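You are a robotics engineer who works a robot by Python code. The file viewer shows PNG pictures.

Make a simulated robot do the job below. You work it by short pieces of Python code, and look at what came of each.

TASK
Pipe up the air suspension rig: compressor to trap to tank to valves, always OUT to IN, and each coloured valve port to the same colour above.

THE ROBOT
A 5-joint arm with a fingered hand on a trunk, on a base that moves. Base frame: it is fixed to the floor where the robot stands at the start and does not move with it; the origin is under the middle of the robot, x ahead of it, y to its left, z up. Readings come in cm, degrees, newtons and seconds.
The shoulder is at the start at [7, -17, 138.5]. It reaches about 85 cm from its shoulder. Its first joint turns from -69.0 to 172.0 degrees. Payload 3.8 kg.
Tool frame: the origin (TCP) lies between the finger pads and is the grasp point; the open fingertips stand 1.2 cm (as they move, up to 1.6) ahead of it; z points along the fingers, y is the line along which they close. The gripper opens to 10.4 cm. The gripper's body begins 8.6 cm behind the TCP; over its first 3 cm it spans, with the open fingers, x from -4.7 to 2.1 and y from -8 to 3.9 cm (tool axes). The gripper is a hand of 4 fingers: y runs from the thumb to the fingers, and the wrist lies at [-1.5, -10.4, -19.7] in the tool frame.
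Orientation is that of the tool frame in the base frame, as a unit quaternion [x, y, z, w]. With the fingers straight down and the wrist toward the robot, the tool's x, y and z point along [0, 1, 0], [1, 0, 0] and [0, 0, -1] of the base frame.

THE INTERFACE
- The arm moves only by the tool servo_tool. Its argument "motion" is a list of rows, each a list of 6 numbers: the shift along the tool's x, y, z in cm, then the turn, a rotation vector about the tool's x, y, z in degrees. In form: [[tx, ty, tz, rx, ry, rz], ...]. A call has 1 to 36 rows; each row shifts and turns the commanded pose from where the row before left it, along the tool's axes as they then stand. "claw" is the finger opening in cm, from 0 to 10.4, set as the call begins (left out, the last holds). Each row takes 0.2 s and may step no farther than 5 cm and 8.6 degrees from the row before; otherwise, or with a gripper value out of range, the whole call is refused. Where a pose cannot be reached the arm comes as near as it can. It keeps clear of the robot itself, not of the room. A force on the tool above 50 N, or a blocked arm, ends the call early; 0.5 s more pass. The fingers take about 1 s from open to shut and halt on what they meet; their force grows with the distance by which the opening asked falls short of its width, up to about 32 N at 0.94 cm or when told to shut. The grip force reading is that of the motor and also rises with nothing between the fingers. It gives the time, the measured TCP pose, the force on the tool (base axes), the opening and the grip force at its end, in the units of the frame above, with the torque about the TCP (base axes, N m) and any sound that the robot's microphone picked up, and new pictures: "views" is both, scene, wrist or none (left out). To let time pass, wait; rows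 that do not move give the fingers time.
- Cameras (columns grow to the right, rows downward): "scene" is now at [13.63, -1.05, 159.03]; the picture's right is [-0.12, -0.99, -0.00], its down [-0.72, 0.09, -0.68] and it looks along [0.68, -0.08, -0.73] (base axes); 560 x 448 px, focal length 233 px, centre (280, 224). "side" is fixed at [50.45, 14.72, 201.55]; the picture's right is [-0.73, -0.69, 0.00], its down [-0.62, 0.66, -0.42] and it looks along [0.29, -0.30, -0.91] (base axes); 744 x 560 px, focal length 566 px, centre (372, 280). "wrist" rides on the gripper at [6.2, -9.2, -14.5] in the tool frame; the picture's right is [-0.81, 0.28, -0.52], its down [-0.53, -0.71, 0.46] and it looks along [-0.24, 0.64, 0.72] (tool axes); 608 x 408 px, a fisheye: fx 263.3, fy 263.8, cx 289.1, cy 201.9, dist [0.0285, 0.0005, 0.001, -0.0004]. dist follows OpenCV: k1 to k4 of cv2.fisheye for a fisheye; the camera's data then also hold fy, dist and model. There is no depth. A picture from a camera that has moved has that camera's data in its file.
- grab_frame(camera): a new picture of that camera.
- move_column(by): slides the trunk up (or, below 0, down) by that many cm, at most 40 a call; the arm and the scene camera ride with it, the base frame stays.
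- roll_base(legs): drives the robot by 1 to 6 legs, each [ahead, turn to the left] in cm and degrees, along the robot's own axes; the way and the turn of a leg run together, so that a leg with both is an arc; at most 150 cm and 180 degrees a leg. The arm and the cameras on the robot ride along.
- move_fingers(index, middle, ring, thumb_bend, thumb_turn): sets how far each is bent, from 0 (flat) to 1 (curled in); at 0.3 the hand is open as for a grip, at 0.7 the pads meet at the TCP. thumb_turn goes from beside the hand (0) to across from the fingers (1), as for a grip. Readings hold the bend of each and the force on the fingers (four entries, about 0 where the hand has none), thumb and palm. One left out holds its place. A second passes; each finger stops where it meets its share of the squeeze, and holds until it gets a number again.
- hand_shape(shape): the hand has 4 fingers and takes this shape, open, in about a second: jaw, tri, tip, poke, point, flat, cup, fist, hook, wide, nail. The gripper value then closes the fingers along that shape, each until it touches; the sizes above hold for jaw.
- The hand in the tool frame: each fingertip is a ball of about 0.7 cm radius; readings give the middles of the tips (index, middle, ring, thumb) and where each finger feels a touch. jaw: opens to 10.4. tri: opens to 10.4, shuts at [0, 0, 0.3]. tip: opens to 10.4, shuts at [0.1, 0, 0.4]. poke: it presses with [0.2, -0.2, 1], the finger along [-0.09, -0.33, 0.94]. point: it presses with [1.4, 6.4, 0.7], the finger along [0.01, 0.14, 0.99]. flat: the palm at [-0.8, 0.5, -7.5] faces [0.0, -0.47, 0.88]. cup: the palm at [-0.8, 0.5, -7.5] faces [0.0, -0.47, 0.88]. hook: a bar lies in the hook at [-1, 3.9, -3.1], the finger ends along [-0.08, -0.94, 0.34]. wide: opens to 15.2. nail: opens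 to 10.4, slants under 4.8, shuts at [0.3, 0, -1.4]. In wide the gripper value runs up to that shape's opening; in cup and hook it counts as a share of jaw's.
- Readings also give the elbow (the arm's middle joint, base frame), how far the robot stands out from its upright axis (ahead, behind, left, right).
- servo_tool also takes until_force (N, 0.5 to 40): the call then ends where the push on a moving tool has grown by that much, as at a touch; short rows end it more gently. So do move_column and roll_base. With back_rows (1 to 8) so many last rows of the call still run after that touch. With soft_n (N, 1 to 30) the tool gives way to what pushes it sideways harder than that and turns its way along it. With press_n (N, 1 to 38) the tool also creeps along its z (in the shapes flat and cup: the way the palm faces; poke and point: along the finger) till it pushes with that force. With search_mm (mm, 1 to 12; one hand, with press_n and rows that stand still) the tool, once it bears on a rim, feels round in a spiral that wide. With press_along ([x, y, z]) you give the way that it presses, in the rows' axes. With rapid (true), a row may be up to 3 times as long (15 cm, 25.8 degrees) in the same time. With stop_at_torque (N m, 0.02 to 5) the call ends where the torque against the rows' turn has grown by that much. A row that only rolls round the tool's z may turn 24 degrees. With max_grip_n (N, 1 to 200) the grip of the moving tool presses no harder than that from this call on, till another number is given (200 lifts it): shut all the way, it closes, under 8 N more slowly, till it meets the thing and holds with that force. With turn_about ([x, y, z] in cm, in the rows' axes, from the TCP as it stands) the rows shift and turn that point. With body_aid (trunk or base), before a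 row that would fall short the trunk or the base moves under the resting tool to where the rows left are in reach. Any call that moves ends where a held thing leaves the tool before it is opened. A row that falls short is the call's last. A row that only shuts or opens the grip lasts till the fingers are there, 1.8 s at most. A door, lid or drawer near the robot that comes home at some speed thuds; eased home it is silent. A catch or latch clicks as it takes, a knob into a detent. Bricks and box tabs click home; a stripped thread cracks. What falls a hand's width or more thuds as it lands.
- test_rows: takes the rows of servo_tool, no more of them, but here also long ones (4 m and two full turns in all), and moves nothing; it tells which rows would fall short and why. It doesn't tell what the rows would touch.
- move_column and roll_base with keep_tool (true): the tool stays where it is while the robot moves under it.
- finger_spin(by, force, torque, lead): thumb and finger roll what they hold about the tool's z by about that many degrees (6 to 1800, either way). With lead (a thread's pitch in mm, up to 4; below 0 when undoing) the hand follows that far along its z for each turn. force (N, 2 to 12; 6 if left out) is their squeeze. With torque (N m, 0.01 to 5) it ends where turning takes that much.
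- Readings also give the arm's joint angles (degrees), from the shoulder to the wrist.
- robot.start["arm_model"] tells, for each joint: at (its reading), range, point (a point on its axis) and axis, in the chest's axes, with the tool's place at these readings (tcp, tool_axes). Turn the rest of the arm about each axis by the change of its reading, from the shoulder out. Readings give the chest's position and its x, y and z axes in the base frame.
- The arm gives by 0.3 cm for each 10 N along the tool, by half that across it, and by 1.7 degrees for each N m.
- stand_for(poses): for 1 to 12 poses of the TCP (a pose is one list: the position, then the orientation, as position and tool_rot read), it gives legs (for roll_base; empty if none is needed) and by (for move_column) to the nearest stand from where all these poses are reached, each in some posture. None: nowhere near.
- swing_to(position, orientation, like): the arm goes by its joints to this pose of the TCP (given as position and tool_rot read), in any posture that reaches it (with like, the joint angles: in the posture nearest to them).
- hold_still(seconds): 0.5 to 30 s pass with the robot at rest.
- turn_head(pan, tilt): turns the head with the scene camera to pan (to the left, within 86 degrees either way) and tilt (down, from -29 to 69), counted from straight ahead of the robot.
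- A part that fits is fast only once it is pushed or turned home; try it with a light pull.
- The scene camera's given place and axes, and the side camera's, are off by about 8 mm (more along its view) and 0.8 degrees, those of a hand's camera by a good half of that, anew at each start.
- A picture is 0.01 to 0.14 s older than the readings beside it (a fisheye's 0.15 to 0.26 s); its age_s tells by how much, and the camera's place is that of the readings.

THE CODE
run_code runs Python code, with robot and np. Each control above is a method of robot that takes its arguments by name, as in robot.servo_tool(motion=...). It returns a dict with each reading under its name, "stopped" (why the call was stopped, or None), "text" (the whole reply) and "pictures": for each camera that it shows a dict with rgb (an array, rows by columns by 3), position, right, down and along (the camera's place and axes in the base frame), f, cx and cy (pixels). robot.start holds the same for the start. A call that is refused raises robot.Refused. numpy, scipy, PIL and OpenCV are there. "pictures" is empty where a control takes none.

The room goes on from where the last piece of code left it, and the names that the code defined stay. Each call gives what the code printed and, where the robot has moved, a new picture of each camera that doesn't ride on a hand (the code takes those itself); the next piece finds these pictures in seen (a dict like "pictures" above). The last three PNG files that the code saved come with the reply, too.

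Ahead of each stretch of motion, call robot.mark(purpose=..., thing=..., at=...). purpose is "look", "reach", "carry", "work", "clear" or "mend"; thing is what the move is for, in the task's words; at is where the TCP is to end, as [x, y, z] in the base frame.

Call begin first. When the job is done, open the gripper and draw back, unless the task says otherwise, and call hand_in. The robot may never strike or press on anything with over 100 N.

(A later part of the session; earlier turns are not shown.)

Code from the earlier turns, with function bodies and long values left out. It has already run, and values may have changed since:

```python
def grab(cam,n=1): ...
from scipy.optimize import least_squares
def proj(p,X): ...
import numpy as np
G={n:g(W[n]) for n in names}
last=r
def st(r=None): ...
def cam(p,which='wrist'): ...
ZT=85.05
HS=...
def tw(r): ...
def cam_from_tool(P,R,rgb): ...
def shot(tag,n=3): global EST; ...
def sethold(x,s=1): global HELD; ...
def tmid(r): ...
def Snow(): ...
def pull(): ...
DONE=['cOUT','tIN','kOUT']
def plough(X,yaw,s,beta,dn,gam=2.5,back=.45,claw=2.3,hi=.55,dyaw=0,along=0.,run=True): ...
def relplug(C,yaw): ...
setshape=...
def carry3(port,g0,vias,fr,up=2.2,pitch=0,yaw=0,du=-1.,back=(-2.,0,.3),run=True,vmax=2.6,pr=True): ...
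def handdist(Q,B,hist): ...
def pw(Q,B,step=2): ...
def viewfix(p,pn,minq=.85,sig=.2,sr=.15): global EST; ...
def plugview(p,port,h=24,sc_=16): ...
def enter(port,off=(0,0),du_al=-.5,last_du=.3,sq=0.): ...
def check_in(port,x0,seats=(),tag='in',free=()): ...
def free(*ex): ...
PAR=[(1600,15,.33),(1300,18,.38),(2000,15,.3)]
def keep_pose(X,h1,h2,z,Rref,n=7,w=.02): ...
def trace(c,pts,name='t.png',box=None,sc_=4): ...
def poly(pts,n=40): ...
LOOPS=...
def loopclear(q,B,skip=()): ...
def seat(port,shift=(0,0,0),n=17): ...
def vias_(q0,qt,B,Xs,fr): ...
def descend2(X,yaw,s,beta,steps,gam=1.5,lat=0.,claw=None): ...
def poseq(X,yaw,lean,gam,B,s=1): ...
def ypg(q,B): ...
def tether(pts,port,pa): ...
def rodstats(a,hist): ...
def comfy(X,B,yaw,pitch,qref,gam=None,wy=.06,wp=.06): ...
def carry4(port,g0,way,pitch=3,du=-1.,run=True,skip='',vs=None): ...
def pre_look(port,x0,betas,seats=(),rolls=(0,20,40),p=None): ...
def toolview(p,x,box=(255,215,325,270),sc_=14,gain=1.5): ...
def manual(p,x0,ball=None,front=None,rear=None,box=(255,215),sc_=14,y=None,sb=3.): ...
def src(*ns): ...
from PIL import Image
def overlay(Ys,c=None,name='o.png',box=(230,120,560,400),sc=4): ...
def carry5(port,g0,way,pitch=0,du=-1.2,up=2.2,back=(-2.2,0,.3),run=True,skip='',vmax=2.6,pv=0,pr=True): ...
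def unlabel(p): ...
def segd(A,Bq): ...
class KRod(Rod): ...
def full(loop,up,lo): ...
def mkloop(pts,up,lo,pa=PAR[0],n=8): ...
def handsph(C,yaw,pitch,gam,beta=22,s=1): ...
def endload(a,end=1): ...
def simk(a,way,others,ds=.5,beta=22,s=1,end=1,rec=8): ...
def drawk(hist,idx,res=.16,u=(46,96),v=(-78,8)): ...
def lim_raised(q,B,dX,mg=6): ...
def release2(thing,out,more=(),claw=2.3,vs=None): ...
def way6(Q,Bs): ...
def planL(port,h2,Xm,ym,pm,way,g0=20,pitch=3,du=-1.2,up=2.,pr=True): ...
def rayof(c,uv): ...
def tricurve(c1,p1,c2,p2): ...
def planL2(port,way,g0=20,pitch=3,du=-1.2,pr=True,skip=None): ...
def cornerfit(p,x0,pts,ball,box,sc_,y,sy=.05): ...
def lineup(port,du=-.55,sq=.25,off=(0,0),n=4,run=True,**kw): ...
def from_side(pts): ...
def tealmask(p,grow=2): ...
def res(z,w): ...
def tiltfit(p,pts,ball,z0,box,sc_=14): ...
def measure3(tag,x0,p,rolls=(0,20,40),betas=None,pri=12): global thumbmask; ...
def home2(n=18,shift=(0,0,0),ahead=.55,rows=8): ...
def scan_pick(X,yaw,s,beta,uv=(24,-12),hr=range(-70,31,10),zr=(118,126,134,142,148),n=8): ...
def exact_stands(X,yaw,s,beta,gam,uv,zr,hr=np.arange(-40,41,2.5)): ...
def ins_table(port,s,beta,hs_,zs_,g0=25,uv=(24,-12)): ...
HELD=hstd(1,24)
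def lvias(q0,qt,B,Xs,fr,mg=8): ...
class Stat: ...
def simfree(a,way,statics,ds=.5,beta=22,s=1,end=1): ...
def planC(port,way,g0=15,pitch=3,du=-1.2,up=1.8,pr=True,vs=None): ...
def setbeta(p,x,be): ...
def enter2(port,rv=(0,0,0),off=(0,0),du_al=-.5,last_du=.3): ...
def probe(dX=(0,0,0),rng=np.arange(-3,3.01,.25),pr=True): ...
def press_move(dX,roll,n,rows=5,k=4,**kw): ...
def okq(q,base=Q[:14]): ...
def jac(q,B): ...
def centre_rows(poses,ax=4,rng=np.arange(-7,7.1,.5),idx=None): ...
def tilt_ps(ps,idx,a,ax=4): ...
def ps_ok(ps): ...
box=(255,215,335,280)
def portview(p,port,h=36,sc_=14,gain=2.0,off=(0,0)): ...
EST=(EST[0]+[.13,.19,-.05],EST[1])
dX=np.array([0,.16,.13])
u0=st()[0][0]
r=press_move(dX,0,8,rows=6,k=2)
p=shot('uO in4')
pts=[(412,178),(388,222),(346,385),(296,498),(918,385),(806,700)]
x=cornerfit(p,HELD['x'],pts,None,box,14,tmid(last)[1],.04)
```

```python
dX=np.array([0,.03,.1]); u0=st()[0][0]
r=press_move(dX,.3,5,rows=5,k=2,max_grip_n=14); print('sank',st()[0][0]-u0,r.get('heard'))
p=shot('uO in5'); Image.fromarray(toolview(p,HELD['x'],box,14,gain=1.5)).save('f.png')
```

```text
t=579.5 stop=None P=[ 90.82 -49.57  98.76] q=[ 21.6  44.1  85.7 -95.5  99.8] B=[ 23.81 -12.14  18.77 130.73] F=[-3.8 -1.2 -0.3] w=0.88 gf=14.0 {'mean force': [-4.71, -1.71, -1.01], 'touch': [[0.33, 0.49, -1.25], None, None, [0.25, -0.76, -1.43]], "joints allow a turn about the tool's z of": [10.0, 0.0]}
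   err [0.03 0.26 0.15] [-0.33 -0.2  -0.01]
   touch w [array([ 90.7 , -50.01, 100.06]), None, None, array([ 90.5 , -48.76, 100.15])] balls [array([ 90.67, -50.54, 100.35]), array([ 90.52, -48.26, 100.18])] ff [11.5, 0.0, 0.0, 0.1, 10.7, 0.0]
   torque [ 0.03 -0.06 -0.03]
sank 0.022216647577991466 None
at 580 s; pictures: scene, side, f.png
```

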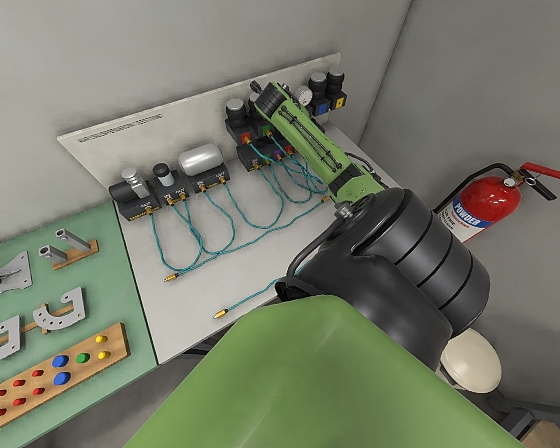

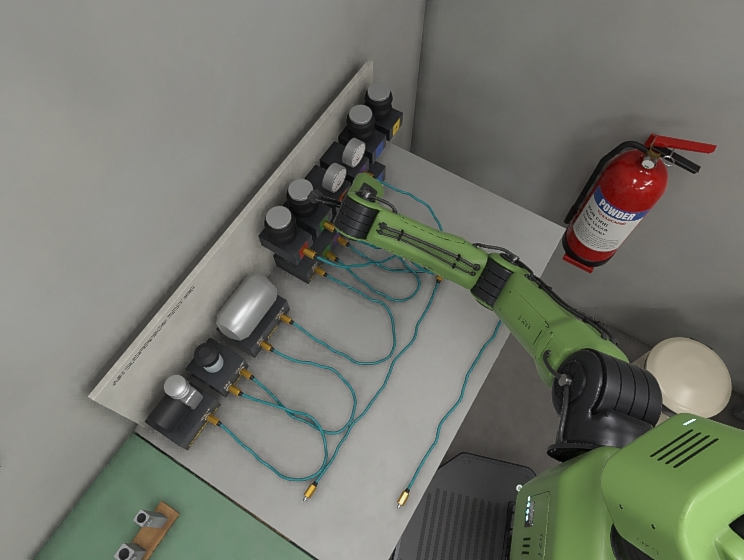

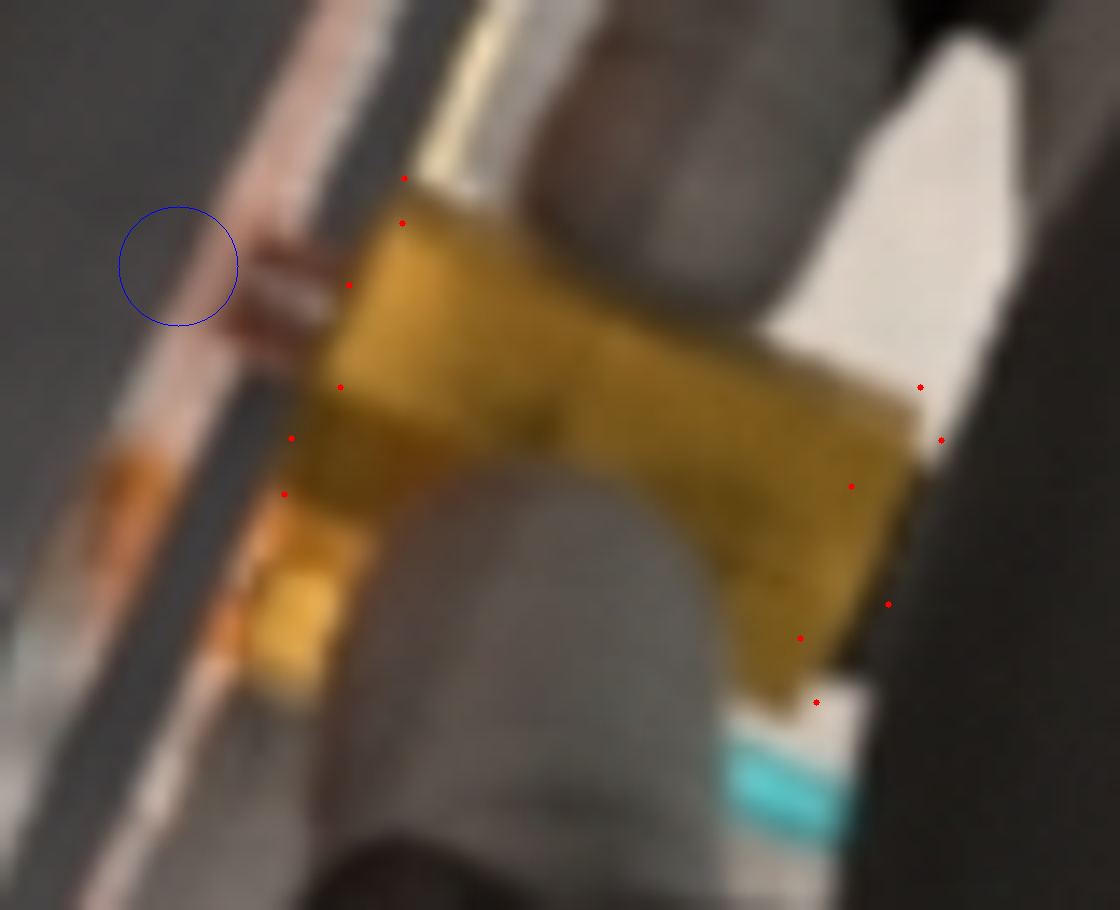

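```python
ro=probe([.6,0,0]); u0=st()[0][0]
r=press_move(np.array([0,-.02,0]),float(np.clip(ro,-.6,.6)),18,rows=8,k=1,max_grip_n=200); print('sank',st()[0][0]-u0,r.get('heard'))
p=shot('uO home'); Image.fromarray(toolview(p,HELD['x'],box,14,gain=1.5)).save('f.png')
```

```text
[0.6, 0, 0] ok from -1.0 to 1.0 ........xxxxxxxxx........
t=581.5 stop=None P=[ 91.49 -49.83  98.59] q=[ 23.1  43.6  83.4 -94.3  98.8] B=[ 23.75 -12.    18.75 130.62] F=[-14.4   2.7  -2.7] w=0.8 gf=32.3 {'mean force': [-10.76, -0.67, -2.39], 'touch': [[0.18, 0.44, -1.13], None, None, [0.26, -0.89, -1.36]], 'out of reach, approached as far as the arm can': "row 8 (row 8: the arm can't take that pose from this posture; short by 0.0 cm and 0.0 degrees)", "joints allow a turn about the tool's z of": [0.0, 0.0], 'heard': 'snap'}
   err [ 0.71 -0.23 -0.14] [0.65 0.17 0.29]
   touch w [array([ 91.28, -50.25,  99.72]), None, None, array([ 91.2 , -48.91,  99.93])] balls [array([ 91.42, -50.66, 100.17]), array([ 91.19, -48.54, 100.03])] ff [26.2, 0.1, 0.0, 0.1, 30.9, 0.1]
   torque [-0.01 -0.14  0.03]
sank 0.6704367147504797 snap
at 582 s; pictures: scene, side, f.png
```

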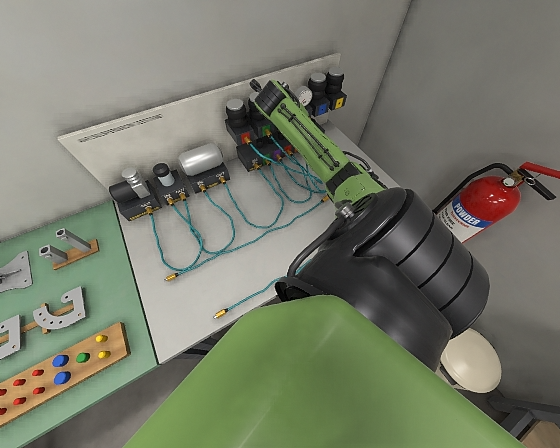

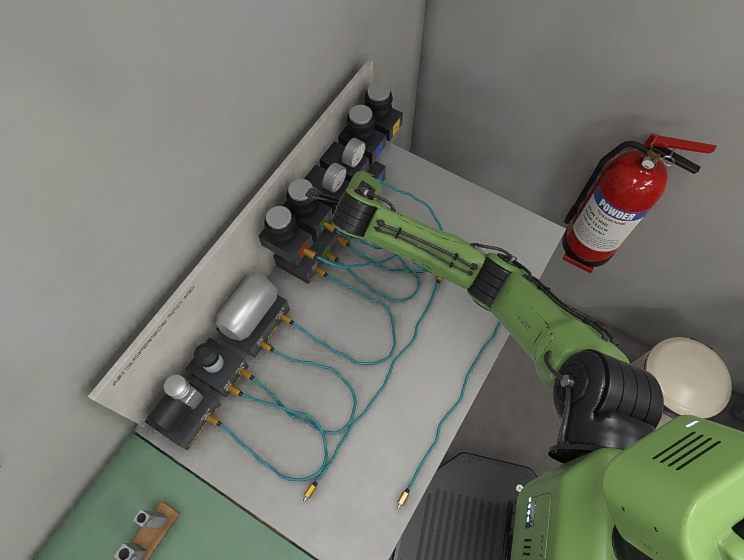

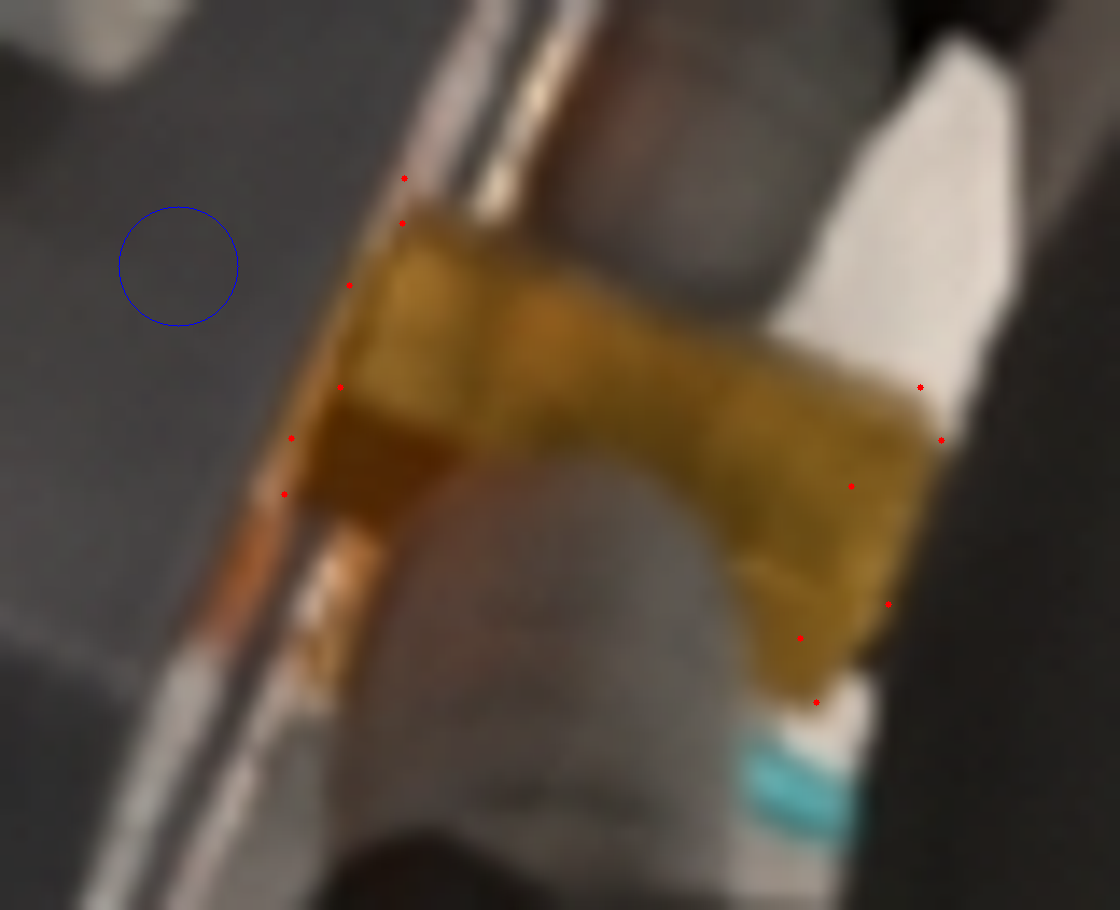

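```python
r=pull(); tw(r)
p=shot('uO pulled'); Image.fromarray(toolview(p,HELD['x'],box,14,gain=1.5)).save('f.png'); Image.fromarray(p['rgb']).resize((1216,816)).save('w.png')
```

```text
t=582.6 stop=None P=[ 91.27 -49.68  98.6 ] q=[ 22.1  44.1  85.1 -95.2  99.2] B=[ 24.05 -12.07  18.79 130.68] F=[ 4.2  0.1 -1.7] w=0.74 gf=30.2 {'mean force': [-1.14, 0.17, -1.42], 'touch': [[0.42, 0.54, -1.23], None, None, [0.38, -0.85, -1.41]], 'out of reach, approached as far as the arm can': "row 3 (row 3: the arm can't take that pose from this posture; short by 0.0 cm and 0.0 degrees)", "joints allow a turn about the tool's z of": [10.0, 0.0]}
   pull: moved -0.19 F [-1.1  0.4 -1.4]
   touch w [array([ 91.25, -50.17,  99.92]), None, None, array([ 91.07, -48.78, 100.02])] balls [array([ 91.08, -50.63, 100.12]), array([ 90.99, -48.27, 100.03])] ff [20.1, 0.0, 0.0, 0.0, 20.8, 0.0]
at 583 s; pictures: scene, side, f.png, w.png
```

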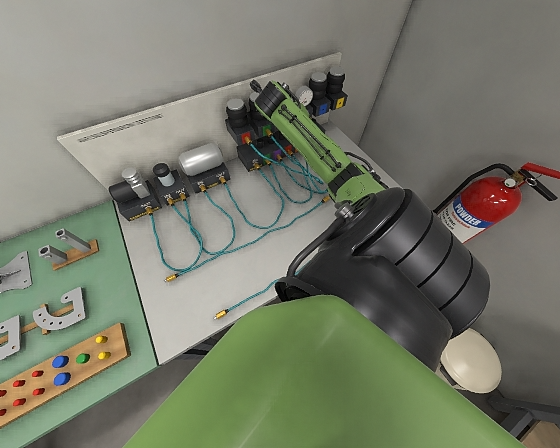

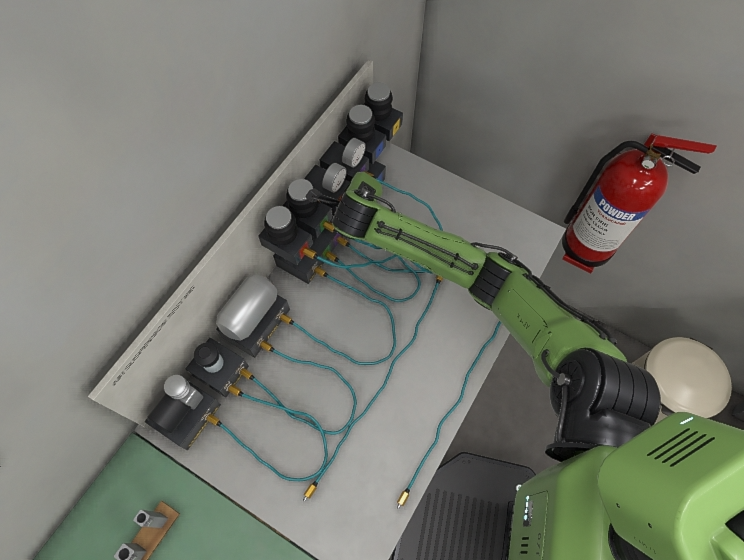

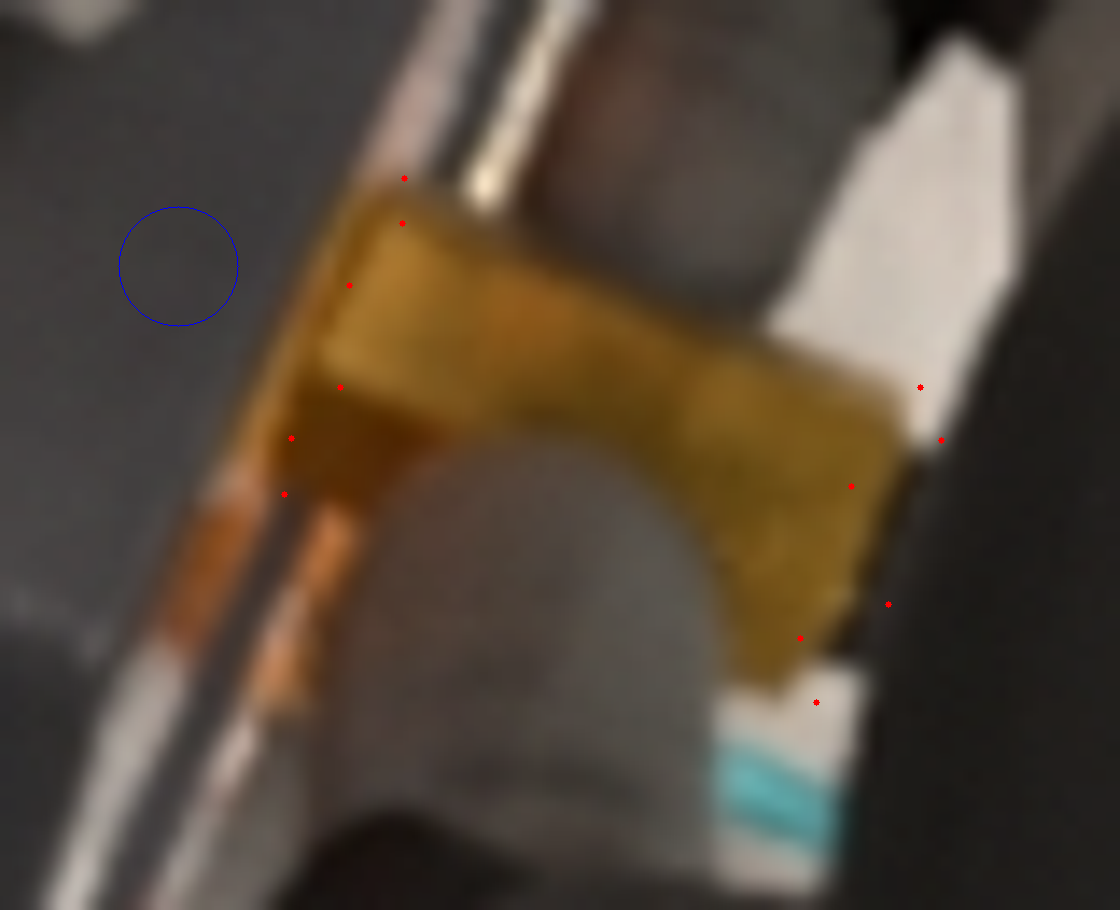

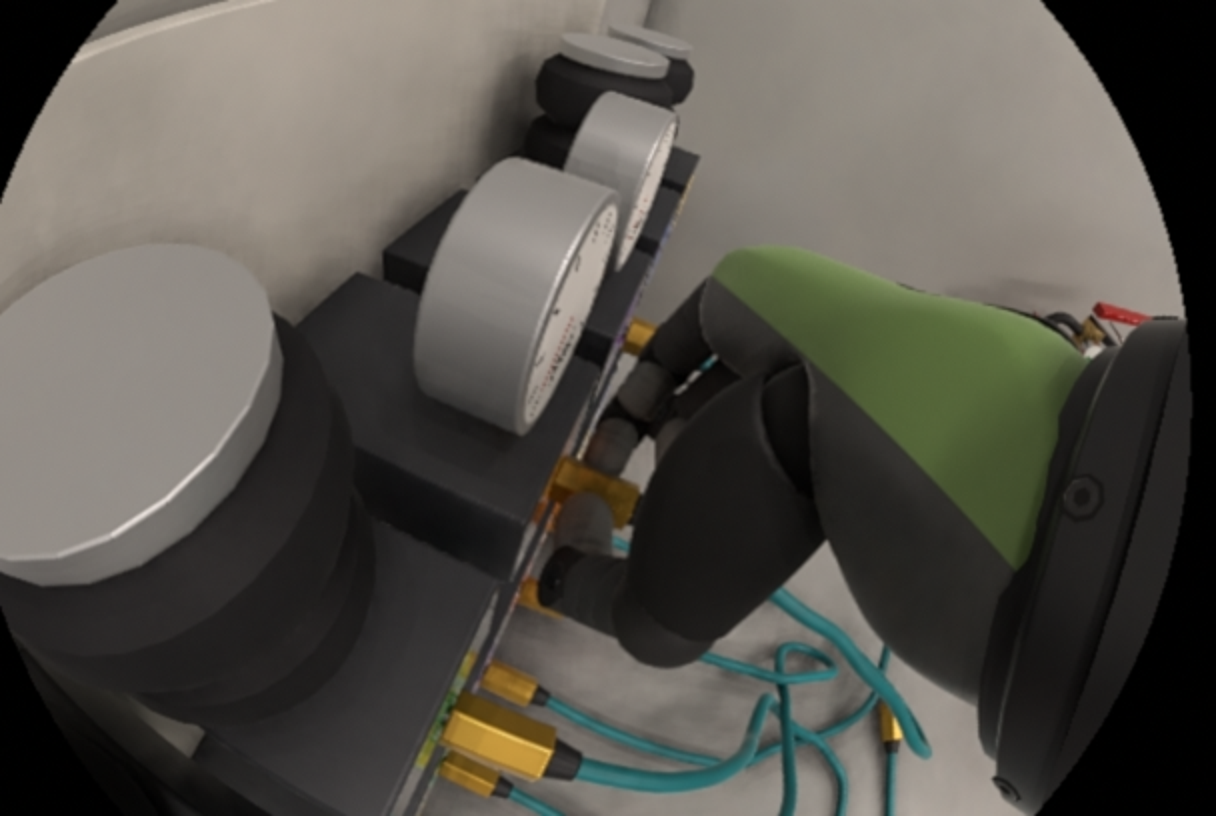

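```python
DONE.append('uO')
cw=cam_from_tool(*EST,p['rgb'])
def onz(c,uv,z): d=rayof(c,np.array(uv,float)); return c['position']+d*(z-c['position'][2])/d[2]
for uv in [(930,750),(905,700),(870,650),(830,625),(790,598)]:
    print(uv,[onz(cw,np.array(uv)/2,z).round(1) for z in (88,92,96)])
sc=grab('scene',4); cs_=cam(sc,'scene')
Image.fromarray(sc['rgb']).crop((230,110,370,230)).resize((1120,960),Image.BICUBIC).save('c.png')
Image.fromarray(p['rgb']).crop((330,280,500,408)).resize((1020,768),Image.BICUBIC).save('w.png')
R4=np.array([67.75,-51.04]); R9=np.array([51.72,-59.39]); B=st()[3]
for nm,X,yw_ in (('R4',R4,-80),('R4 ploughed',R4+[-3,0],-90),('R9',R9,-89)):
    print(nm,'s=-1'); scan_pick(X,yw_,-1,43,uv=B[:2],hr=range(-60,41,5),zr=(116,122,130.7,139,147),n=6)
```

```text
(930, 750) [array([ 71.9, -51.9,  88. ]), array([ 75. , -50.1,  92. ]), array([ 78.2, -48.3,  96. ])]
(905, 700) [array([ 72.9, -53.7,  88. ]), array([ 75.9, -51.7,  92. ]), array([ 78.9, -49.6,  96. ])]
(870, 650) [array([ 74.6, -55.5,  88. ]), array([ 77.3, -53.1,  92. ]), array([ 80. , -50.8,  96. ])]
(830, 625) [array([ 76.8, -55.9,  88. ]), array([ 79.2, -53.5,  92. ]), array([ 81.5, -51. ,  96. ])]
(790, 598) [array([ 79. , -56.5,  88. ]), array([ 81. , -53.9,  92. ]), array([ 83. , -51.4,  96. ])]
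R4 s=-1
   (np.float64(0.0), -5, 116, array([-0.2, -0. ,  0.1]), array([  1.,  31., 128., -85., -18.]), 4.4, 41)
   (np.float64(0.4), 5, 122, array([ 0.8,  0.1, -1.1]), array([-19.,  52., 125., -72.,  12.]), 11.0, 57)
   (np.float64(0.6), -10, 116, array([ 2. , -0. , -0.9]), array([  6.,  22., 126., -84., -30.]), 3.5, 32)
   (np.float64(0.6), 10, 122, array([-0.3,  0.2, -1.4]), array([-32.,  67., 126., -71.,  35.]), 13.1, 68)
   (np.float64(0.8), 0, 122, array([ 1.7,  0.1, -1.4]), array([-11.,  40., 123., -72.,  -4.]), 9.1, 50)
   (np.float64(1.1), 0, 116, array([-2.1, -0.1,  1.5]), array([ -5.,  42., 130., -86.,  -5.]), 5.8, 52)
R4 ploughed s=-1
   (np.float64(0.4), 5, 116, array([-1. , -0.1,  1.1]), array([-16.,  55., 136., -94.,  19.]), 8.7, 64)
   (np.float64(0.6), 0, 116, array([ 1.5,  0.1, -1.2]), array([ -8.,  44., 134., -92.,   4.]), 7.1, 54)
   (np.float64(2.2), 10, 122, array([ 0.2,  0.3, -2.8]), array([-33.,  66., 130., -81.,  41.]), 13.1, 66)
   (np.float64(3.9), -5, 116, array([ 4.2,  0. , -2.8]), array([ -1.,  34., 133., -90., -10.]), 5.8, 44)
   (np.float64(5.4), 5, 122, array([ 2.6,  0.4, -4.2]), array([-22.,  53., 129., -80.,  22.]), 11.7, 56)
   (np.float64(8.7), 0, 122, array([ 5. ,  0.3, -4.8]), array([-14.,  43., 127., -78.,   5.]), 10.5, 53)
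R9 s=-1
   (np.float64(0.0), -35, 116, array([-0.1,  0. ,  0. ]), array([  5.,   8., 130., -83., -48.]), 11.1, 18)
   (np.float64(0.0), -30, 122, array([ 0.2, -0. , -0.1]), array([ -4.,  17., 125., -70., -38.]), 13.2, 27)
   (np.float64(0.0), -25, 122, array([-0.1, -0. ,  0. ]), array([ -9.,  26., 127., -69., -26.]), 13.9, 36)
   (np.float64(0.0), -20, 122, array([ 0.2,  0. , -0.1]), array([-16.,  38., 129., -68., -11.]), 14.9, 47)
   (np.float64(0.0), -45, 147, array([ 0.6, -0. , -0.1]), array([  4.,  -4.,  65., -17., -64.]), 17.1, 6)
   (np.float64(0.1), -35, 122, array([ 0.8, -0. , -0.3]), array([ -1.,   8., 123., -70., -48.]), 12.7, 18)
at 583 s; pictures: c.png, w.png
```

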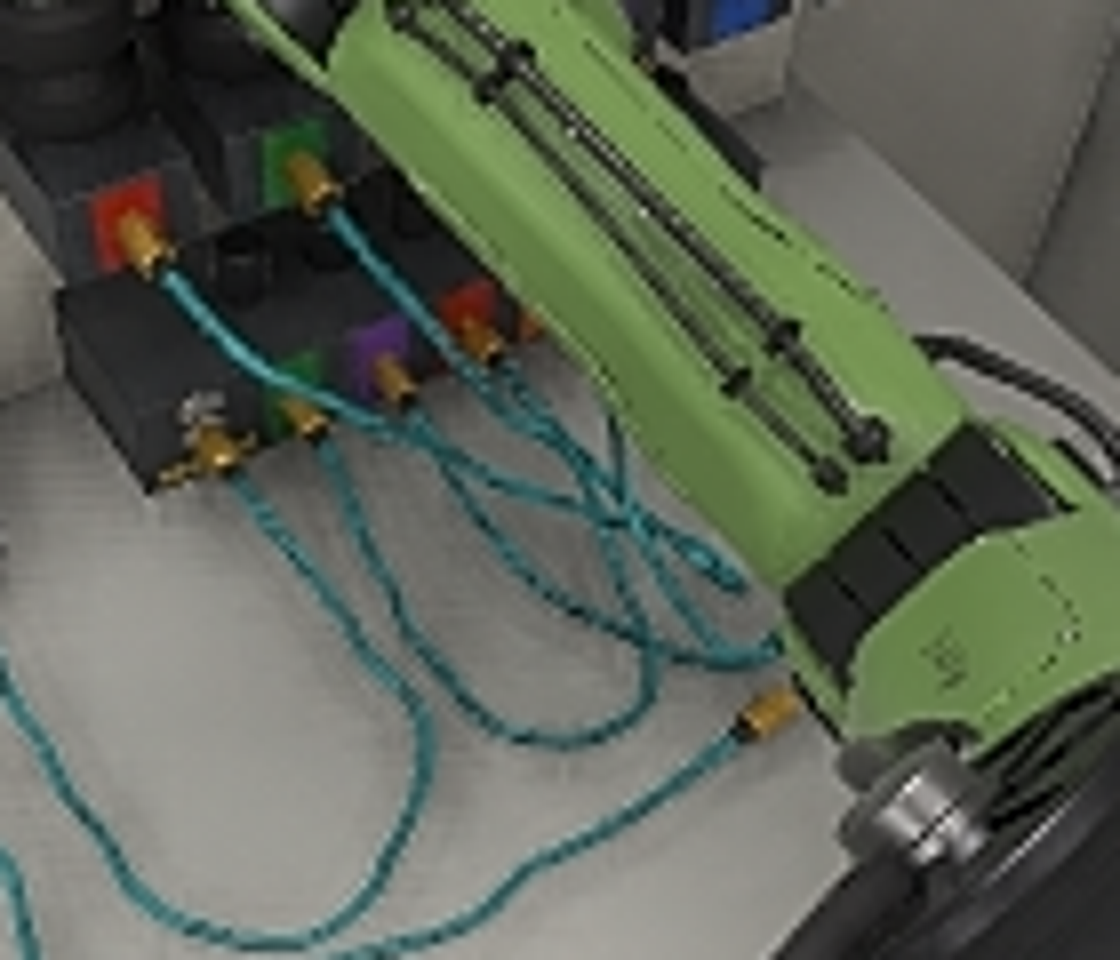

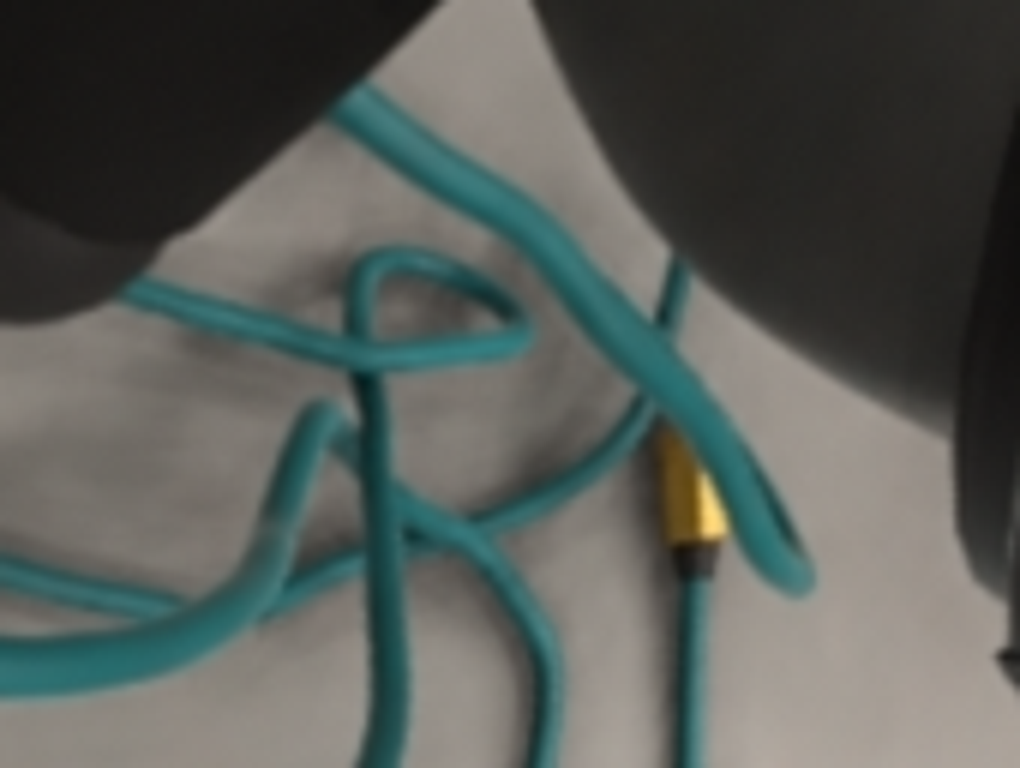

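```python
print(proj(cw,np.r_[R4,85.7]),proj(cw,G['lG']-[1.2,0,0]),cw['position']); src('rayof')
def onz(c,uv,z):
    so=least_squares(lambda X:proj(c,np.r_[X,z])-np.array(uv,float),[75,-50.]); return np.r_[so.x,z]
print(onz(cw,(445,361.7),85.7))
for uv in [(800,590),(740,460),(650,360),(530,210),(350,100)]:
    print(uv,[onz(cw,np.array(uv)/6+(330,280),z).round(1) for z in (88,92,96,99)])
for uv in [(780,650),(720,655),(660,570),(600,470),(530,400)]:
    print(uv,[onz(cs_,np.array(uv)/8+(230,110),z).round(1) for z in (88,92,96,99)])
print(onz(cs_,np.array((772,712))/8+(230,110),85.7))
```

```text
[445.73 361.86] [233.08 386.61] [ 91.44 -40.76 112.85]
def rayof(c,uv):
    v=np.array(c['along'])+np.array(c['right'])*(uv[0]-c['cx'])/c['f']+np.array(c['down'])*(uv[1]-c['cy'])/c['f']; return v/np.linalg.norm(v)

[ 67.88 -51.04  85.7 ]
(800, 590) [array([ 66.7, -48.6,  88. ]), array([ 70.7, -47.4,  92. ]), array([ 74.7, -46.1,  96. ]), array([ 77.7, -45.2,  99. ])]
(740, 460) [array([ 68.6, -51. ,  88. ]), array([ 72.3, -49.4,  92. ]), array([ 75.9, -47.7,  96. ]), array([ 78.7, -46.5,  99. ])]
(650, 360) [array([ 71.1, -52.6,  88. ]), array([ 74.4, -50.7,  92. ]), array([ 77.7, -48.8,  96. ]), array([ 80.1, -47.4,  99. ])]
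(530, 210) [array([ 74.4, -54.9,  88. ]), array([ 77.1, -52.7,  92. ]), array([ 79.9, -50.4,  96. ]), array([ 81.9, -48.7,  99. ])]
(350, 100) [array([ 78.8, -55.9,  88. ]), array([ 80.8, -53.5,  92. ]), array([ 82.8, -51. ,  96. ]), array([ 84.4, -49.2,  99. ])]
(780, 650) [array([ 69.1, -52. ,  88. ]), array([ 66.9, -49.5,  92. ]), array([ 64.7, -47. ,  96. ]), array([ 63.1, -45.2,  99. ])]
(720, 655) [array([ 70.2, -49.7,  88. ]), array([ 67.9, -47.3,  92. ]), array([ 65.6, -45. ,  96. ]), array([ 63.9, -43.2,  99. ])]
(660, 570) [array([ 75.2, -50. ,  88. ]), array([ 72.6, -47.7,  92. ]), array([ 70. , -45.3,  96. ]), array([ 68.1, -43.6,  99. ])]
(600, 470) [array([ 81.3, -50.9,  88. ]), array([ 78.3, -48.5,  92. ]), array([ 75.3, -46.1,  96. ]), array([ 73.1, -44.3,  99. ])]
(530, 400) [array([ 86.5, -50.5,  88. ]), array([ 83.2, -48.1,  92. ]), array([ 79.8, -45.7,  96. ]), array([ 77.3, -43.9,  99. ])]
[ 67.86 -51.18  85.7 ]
at 583 s; pictures: none, as the robot has not moved
```

```python
LOOPS['O']=poly([(89,-49.4,100),(85,-49.2,99.6),(81,-48.5,98.6),(76.5,-47.6,96.6),(72.3,-47.6,93.5),(69.5,-48.2,90.5),(69,-50.5,88),(71,-53,87),(75,-55,86.6),(80,-55.6,86.8),(85,-55.3,87.4),(89,-55.2,87.6)])
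for nm,X,yw_ in (('R4 swept',(62.5,-50),-55),('R4 swept',(62.5,-50),-70),('R9',R9,-89),('R9 turned',R9+[2.5,0],-75)):
    for be in (26,):
        print(nm,yw_,be); scan_pick(X,yw_,1,be,uv=B[:2],hr=range(-40,41,4),zr=(122,130.7,139,147),n=4)
print('uY s=+1'); ins_table('uY',1,18,(-15,-8,0,6,12),(122,135,147),0,uv=B[:2])
print('uY s=-1'); ins_table('uY',-1,35,(-45,-35,-25,-15,-5,5),(122,135,147),70,uv=B[:2])
```

```text
R4 swept -55 26
   (np.float64(2.8), 16, 139, array([-1.9,  0.3, -2.7]), array([  -8.,   30.,   89., -109.,  168.]), 14.1, 40)
   (np.float64(6.8), 20, 139, array([ 1.2, -0.1,  1.6]), array([ -14.,   32.,   91., -106.,  173.]), 13.8, 42)
   (np.float64(7.8), 20, 147, array([-3.2,  0.3, -3.7]), array([ -6.,  27.,  69., -93., 171.]), 16.0, 37)
   (np.float64(10.5), 24, 147, array([-0.1,  0. , -0.2]), array([-11.,  29.,  71., -91., 176.]), 15.7, 39)
R4 swept -70 26
   (np.float64(10.6), 12, 139, array([-2.7,  0.3, -3. ]), array([   2.,   26.,   79., -114.,  174.]), 13.9, 36)
   (np.float64(15.5), 16, 139, array([ 1. , -0.1,  1.2]), array([  -3.,   29.,   83., -113.,  178.]), 13.5, 39)
   (np.float64(16.3), 24, 147, array([ 3.9, -0.3,  4.1]), array([  -6.,   28.,   64.,  -95., -176.]), 15.0, 38)
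   (np.float64(18.1), 16, 147, array([-2.9,  0.2, -3. ]), array([  5.,  24.,  58., -97., 178.]), 15.9, 34)
R9 -89 26
   (np.float64(12.8), -4, 139, array([-2.6,  0.2, -2.9]), array([   6.,   26.,   75., -114.,  175.]), 14.0, 36)
   (np.float64(16.1), 8, 147, array([ 4.2, -0.3,  4.6]), array([  -2.,   28.,   60.,  -95., -175.]), 14.9, 38)
   (np.float64(17.1), 4, 147, array([ 0.9, -0.1,  0.9]), array([   3.,   26.,   57.,  -96., -178.]), 15.4, 36)
   (np.float64(18.4), 0, 139, array([ 1.2, -0.1,  1.4]), array([   0.,   28.,   79., -113.,  179.]), 13.4, 38)
R9 turned -75 26
   (np.float64(4.3), 4, 139, array([ 0.4, -0.1,  0.6]), array([  -5.,   31.,   83., -108.,  172.]), 13.7, 41)
   (np.float64(5.7), 0, 139, array([-3. ,  0.4, -4. ]), array([   1.,   29.,   79., -110.,  168.]), 14.2, 39)
   (np.float64(9.2), 8, 147, array([-0.5,  0.1, -0.6]), array([ -2.,  28.,  61., -92., 175.]), 15.7, 38)
   (np.float64(9.7), 4, 147, array([-3.7,  0.4, -4.5]), array([  4.,  26.,  58., -93., 171.]), 16.2, 36)
uY s=+1
   uY 122 -15 None
   uY 122 -8 None
   uY 122 0 None
   uY 122 6 None
   uY 122 12 gam -2.0 [ 51.  50.  47. -77.  73.] body 68 [] (9.34, 'uP') 11.5 (9.5, 'P', 9)
   uY 135 -15 None
   uY 135 -8 None
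   uY 135 0 None
   uY 135 6 None
   uY 135 12 None
   uY 147 -15 None
   uY 147 -8 None
   uY 147 0 None
   uY 147 6 None
   uY 147 12 None
uY s=-1
   uY 122 -45 None
   uY 122 -35 None
   uY 122 -25 None
   uY 122 -15 None
   uY 122 -5 gam 71.9 [  61.   26.   42.  -68. -144.] body 44 [(7, 11, -0.74), (8, 11, -0.22)] (4.73, 'uP') 12.7 (4.8, 'P', 12)
   uY 122 5 gam 83.2 [  46.   39.   58.  -69. -138.] body 55 [(7, 11, -0.74), (8, 11, -0.22)] (3.35, 'uP') 12.5 (3.3, 'P', 14)
   uY 135 -45 None
   uY 135 -35 None
   uY 135 -25 None
   uY 135 -15 None
   uY 135 -5 None
   uY 135 5 gam 78.3 [  45.   35.   36.  -49. -135.] body 51 [(7, 11, -0.74), (8, 11, -0.22)] (4.17, 'uP') 13.0 (4.1, 'P', 14)
   uY 147 -45 None
   uY 147 -35 None
   uY 147 -25 None
   uY 147 -15 None
   uY 147 -5 None
   uY 147 5 None
at 583 s; pictures: none, as the robot has not moved
```

```python
H4=poly([(67.06,2.41,85.6),(66.8,-5,85.4),(67,-12,85.4),(65.8,-20,85.4),(66.3,-28,85.4),(65.6,-35,85.4),(66.3,-42,85.4),(67.2,-47.5,85.4),(67.8,-51.05,85.6)],60)
def sweep_sim(Hs,X0,X1,par,n=24):
    a=KRod((0,0),(0,53),*par); a.GJ=0; setshape(a,Hs); a.X[:,2]=ZT+.4; a.step(10); out=[]
    for t in np.linspace(0,1,n):
        X=np.array(X0)*(1-t)+np.array(X1)*t; a.spheres=np.array([[X[0],X[1]+dv,ZT+.4,.45] for dv in (-.6,0,.6)]); a.step(16); a.X[:,2]=np.minimum(a.X[:,2],ZT+.4)
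    a.spheres=None; a.step(16); return a
for par in PAR:
    for v0,D,dv in ((-40,8,0),(-43,7,0),(-43,10,0),(-40,11,0)):
        a=sweep_sim(H4,(67.5,v0),(67.5-D,v0+dv),par); print(par,v0,D,a.end(1),a.end(0),a.X[:,0].min().round(1))
for X,yw_ in (((64,-49.5),-60),((62,-49),-50),((62,-49),-40),((60,-50),-75)):
    print(X,yw_); scan_pick(X,yw_,1,26,uv=B[:2],hr=range(4,41,3),zr=(126,130.7,135,139),n=3)
print('uY s=+1'); ins_table('uY',1,19,(12,16,19,24),(122,126,130.7,135),0,uv=B[:2])
```

```text
(1600, 15, 0.33) -40 8 (array([ 57.9, -50.1,  85.4]), -95) (array([67.1,  2.2, 85.4]), 89) 57.9
(1600, 15, 0.33) -43 7 (array([ 58.4, -50.2,  85.4]), -100) (array([67. ,  2.3, 85.4]), 89) 58.4
(1600, 15, 0.33) -43 10 (array([ 54.6, -49. ,  85.4]), -110) (array([67. ,  2.3, 85.4]), 89) 54.6
(1600, 15, 0.33) -40 11 (array([ 53.8, -49.1,  85.4]), -102) (array([67.1,  2.2, 85.4]), 88) 53.8
(1300, 18, 0.38) -40 8 (array([ 59.5, -50.3,  85.4]), -86) (array([67.1,  2.1, 85.4]), 89) 59.1
(1300, 18, 0.38) -43 7 (array([ 59.3, -50.3,  85.4]), -94) (array([67. ,  2.3, 85.4]), 89) 59.3
(1300, 18, 0.38) -43 10 (array([ 55.5, -49.2,  85.4]), -103) (array([67. ,  2.3, 85.4]), 90) 55.5
(1300, 18, 0.38) -40 11 (array([ 55.2, -49.4,  85.4]), -94) (array([67.1,  2.1, 85.4]), 89) 55.2
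(2000, 15, 0.3) -40 8 (array([ 57.4, -50. ,  85.4]), -98) (array([67.2,  2.3, 85.4]), 88) 57.4
(2000, 15, 0.3) -43 7 (array([ 58.2, -50.1,  85.4]), -102) (array([67. ,  2.3, 85.4]), 89) 58.2
(2000, 15, 0.3) -43 10 (array([ 54.4, -48.9,  85.4]), -111) (array([67.1,  2.3, 85.4]), 89) 54.4
(2000, 15, 0.3) -40 11 (array([ 53.2, -49. ,  85.4]), -106) (array([67.2,  2.2, 85.4]), 86) 53.2
(64, -49.5) -60
   (np.float64(3.9), 16, 139, array([-1.9,  0.2, -2.5]), array([  -3.,   29.,   84., -111.,  170.]), 14.0, 39)
   (np.float64(6.5), 19, 139, array([ 0.6, -0.1,  0.9]), array([  -8.,   31.,   86., -109.,  173.]), 13.7, 41)
   (np.float64(6.8), 16, 135, array([-0.1,  0. , -0.1]), array([  -5.,   31.,   93., -117.,  170.]), 12.9, 41)
(62, -49) -50
   (np.float64(1.7), 19, 139, array([-1. ,  0.1, -1.4]), array([ -14.,   31.,   94., -107.,  169.]), 14.1, 41)
   (np.float64(2.8), 19, 135, array([ 0.9, -0.2,  1.5]), array([ -17.,   35.,  103., -112.,  170.]), 13.0, 42)
   (np.float64(4.2), 16, 135, array([-1.2,  0.2, -2. ]), array([ -12.,   32.,  101., -114.,  165.]), 13.2, 42)
(62, -49) -40
   (np.float64(0.1), 19, 135, array([-0.2,  0. , -0.4]), array([ -21.,   36.,  106., -108.,  165.]), 13.5, 40)
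   (np.float64(0.5), 22, 139, array([-0.5,  0.1, -0.8]), array([ -22.,   35.,   98., -101.,  168.]), 14.5, 37)
   (np.float64(4.1), 16, 130.7, array([-0.1,  0. , -0.2]), array([ -18.,   38.,  113., -115.,  161.]), 12.5, 44)
(60, -50) -75
   (np.float64(17.0), 10, 139, array([-2.3,  0.2, -2.4]), array([   1.,   25.,   81., -116.,  178.]), 13.8, 35)
   (np.float64(19.3), 16, 139, array([ 3.4, -0.2,  3.6]), array([  -7.,   28.,   86., -114., -177.]), 13.1, 38)
   (np.float64(21.3), 7, 139, array([-5.4,  0.4, -5.3]), array([   5.,   23.,   79., -117.,  176.]), 14.1, 33)
uY s=+1
   uY 122 12 gam -3.6 [ 49.  51.  50. -77.  75.] body 68 [] (9.31, 'uP') 11.6 (9.5, 'P', 9)
   uY 122 16 gam -11.9 [ 37.  57.  57. -77.  81.] body 71 [] (8.45, 'uP') 11.4 (8.4, 'P', 15)
   uY 122 19 gam -18.1 [ 28.  61.  61. -76.  88.] body 73 [(17, 13, 0.41)] (7.04, 'uP') 11.4 (7.0, 'P', 15)
   uY 122 24 gam -28.9 [ 10.  70.  65. -76. 101.] body 79 [(17, 13, -1.81)] (4.53, 'uP') 11.3 (4.5, 'P', 15)
   uY 126 12 gam -3.5 [ 46.  50.  47. -72.  77.] body 66 [] (9.31, 'uP') 11.9 (9.5, 'P', 9)
   uY 126 16 gam -10.7 [ 35.  55.  53. -72.  84.] body 69 [] (8.7, 'uP') 11.7 (8.6, 'P', 15)
   uY 126 19 gam -16.1 [ 27.  59.  57. -72.  90.] body 70 [] (7.49, 'uP') 11.6 (7.4, 'P', 15)
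   uY 126 24 gam -25.2 [ 11.  66.  61. -72. 102.] body 75 [(17, 13, -1.35)] (5.39, 'uP') 11.4 (5.3, 'P', 15)
   uY 130.7 12 gam -1.7 [ 46.  48.  39. -65.  79.] body 64 [] (9.35, 'uP') 12.4 (9.5, 'P', 9)
   uY 130.7 16 gam -8.3 [ 35.  53.  46. -66.  85.] body 67 [] (9.12, 'uP') 12.1 (9.2, 'P', 15)
   uY 130.7 19 gam -12.9 [ 27.  56.  50. -66.  91.] body 67 [] (8.21, 'uP') 11.9 (8.1, 'P', 15)
   uY 130.7 24 gam -20.6 [ 14.  62.  54. -66. 102.] body 70 [(17, 13, -0.21)] (6.45, 'uP') 11.6 (6.4, 'P', 15)
   uY 135 12 None
   uY 135 16 gam -4.8 [ 39.  50.  35. -58.  85.] body 65 [] (9.26, 'uP') 12.5 (9.4, 'P', 9)
   uY 135 19 gam -9.2 [ 31.  53.  40. -59.  90.] body 66 [] (9.04, 'uP') 12.2 (9.0, 'P', 15)
   uY 135 24 gam -16.1 [ 18.  58.  45. -59. 100.] body 67 [] (7.5, 'uP') 11.9 (7.4, 'P', 15)
at 583 s; pictures: none, as the robot has not moved
```

```python
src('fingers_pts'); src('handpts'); print(HS.round(1))
for port in ('lY','lB'):
    for be in (20,26,31):
        print(port,be); ins_table(port,1,be,(-12,-4,4,12),(124,),15,uv=B[:2])
```

```text
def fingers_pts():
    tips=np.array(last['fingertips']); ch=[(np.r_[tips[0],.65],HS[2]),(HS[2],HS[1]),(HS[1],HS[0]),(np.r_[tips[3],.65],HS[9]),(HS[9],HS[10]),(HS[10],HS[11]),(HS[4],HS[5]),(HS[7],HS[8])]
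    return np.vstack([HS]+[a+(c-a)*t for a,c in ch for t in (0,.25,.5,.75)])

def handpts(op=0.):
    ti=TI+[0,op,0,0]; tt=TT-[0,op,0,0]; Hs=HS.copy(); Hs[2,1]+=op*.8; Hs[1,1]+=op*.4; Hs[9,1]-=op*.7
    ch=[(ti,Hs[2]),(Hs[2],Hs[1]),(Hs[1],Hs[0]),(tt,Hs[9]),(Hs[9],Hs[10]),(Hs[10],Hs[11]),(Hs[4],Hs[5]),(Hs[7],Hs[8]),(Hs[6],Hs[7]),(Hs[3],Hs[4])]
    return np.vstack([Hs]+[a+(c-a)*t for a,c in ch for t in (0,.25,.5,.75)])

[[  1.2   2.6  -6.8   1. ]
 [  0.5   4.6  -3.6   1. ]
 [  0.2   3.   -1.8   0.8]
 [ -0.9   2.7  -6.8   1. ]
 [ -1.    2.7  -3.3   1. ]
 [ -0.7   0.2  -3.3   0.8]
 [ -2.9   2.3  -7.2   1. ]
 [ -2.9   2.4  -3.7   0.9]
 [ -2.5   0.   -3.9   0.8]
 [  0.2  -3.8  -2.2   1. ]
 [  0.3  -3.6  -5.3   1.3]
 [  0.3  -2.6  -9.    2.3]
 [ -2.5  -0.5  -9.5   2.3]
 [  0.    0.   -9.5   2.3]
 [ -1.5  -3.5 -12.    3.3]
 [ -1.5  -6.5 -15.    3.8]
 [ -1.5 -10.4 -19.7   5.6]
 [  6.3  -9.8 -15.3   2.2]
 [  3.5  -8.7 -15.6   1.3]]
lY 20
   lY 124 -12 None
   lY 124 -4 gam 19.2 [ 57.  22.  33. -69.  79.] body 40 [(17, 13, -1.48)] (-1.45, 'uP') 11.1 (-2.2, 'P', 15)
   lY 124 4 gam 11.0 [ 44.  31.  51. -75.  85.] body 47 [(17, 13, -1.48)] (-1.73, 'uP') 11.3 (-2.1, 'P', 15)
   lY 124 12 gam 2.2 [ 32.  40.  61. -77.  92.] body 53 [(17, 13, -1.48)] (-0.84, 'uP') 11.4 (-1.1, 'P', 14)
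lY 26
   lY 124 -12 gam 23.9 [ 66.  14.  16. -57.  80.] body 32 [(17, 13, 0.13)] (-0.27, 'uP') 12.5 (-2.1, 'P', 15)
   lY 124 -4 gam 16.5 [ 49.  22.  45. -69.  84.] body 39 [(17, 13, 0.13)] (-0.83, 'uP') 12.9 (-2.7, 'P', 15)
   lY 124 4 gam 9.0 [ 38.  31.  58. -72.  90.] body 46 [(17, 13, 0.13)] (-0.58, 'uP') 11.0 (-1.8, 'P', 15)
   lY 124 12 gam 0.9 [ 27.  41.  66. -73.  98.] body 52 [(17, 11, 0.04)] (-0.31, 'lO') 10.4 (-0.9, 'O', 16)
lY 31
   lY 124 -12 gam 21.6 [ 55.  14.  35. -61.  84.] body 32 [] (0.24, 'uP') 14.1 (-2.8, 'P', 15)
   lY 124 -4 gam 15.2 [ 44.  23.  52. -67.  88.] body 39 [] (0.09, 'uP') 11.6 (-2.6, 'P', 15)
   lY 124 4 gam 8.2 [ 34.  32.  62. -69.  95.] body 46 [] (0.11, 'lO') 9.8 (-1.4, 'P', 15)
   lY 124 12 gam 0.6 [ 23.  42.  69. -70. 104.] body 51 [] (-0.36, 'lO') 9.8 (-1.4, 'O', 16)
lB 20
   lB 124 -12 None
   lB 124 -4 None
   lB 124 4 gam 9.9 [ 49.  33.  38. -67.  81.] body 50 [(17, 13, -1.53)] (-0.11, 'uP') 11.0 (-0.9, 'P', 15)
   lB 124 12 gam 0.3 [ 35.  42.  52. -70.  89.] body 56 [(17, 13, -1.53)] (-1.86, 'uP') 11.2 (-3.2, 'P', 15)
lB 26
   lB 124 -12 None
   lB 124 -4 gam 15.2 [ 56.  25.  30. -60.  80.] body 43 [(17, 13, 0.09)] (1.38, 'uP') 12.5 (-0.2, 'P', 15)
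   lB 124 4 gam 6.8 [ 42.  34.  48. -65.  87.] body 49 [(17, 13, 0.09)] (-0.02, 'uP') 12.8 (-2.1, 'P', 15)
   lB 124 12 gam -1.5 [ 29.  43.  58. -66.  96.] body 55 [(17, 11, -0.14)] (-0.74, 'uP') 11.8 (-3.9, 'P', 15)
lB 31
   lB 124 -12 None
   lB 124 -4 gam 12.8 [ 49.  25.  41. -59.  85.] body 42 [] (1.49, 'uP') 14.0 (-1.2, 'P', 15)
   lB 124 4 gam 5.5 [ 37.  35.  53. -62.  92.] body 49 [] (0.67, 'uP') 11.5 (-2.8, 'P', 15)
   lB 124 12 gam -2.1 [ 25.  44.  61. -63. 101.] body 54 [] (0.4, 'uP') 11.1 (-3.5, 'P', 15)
at 583 s; pictures: none, as the robot has not moved
```

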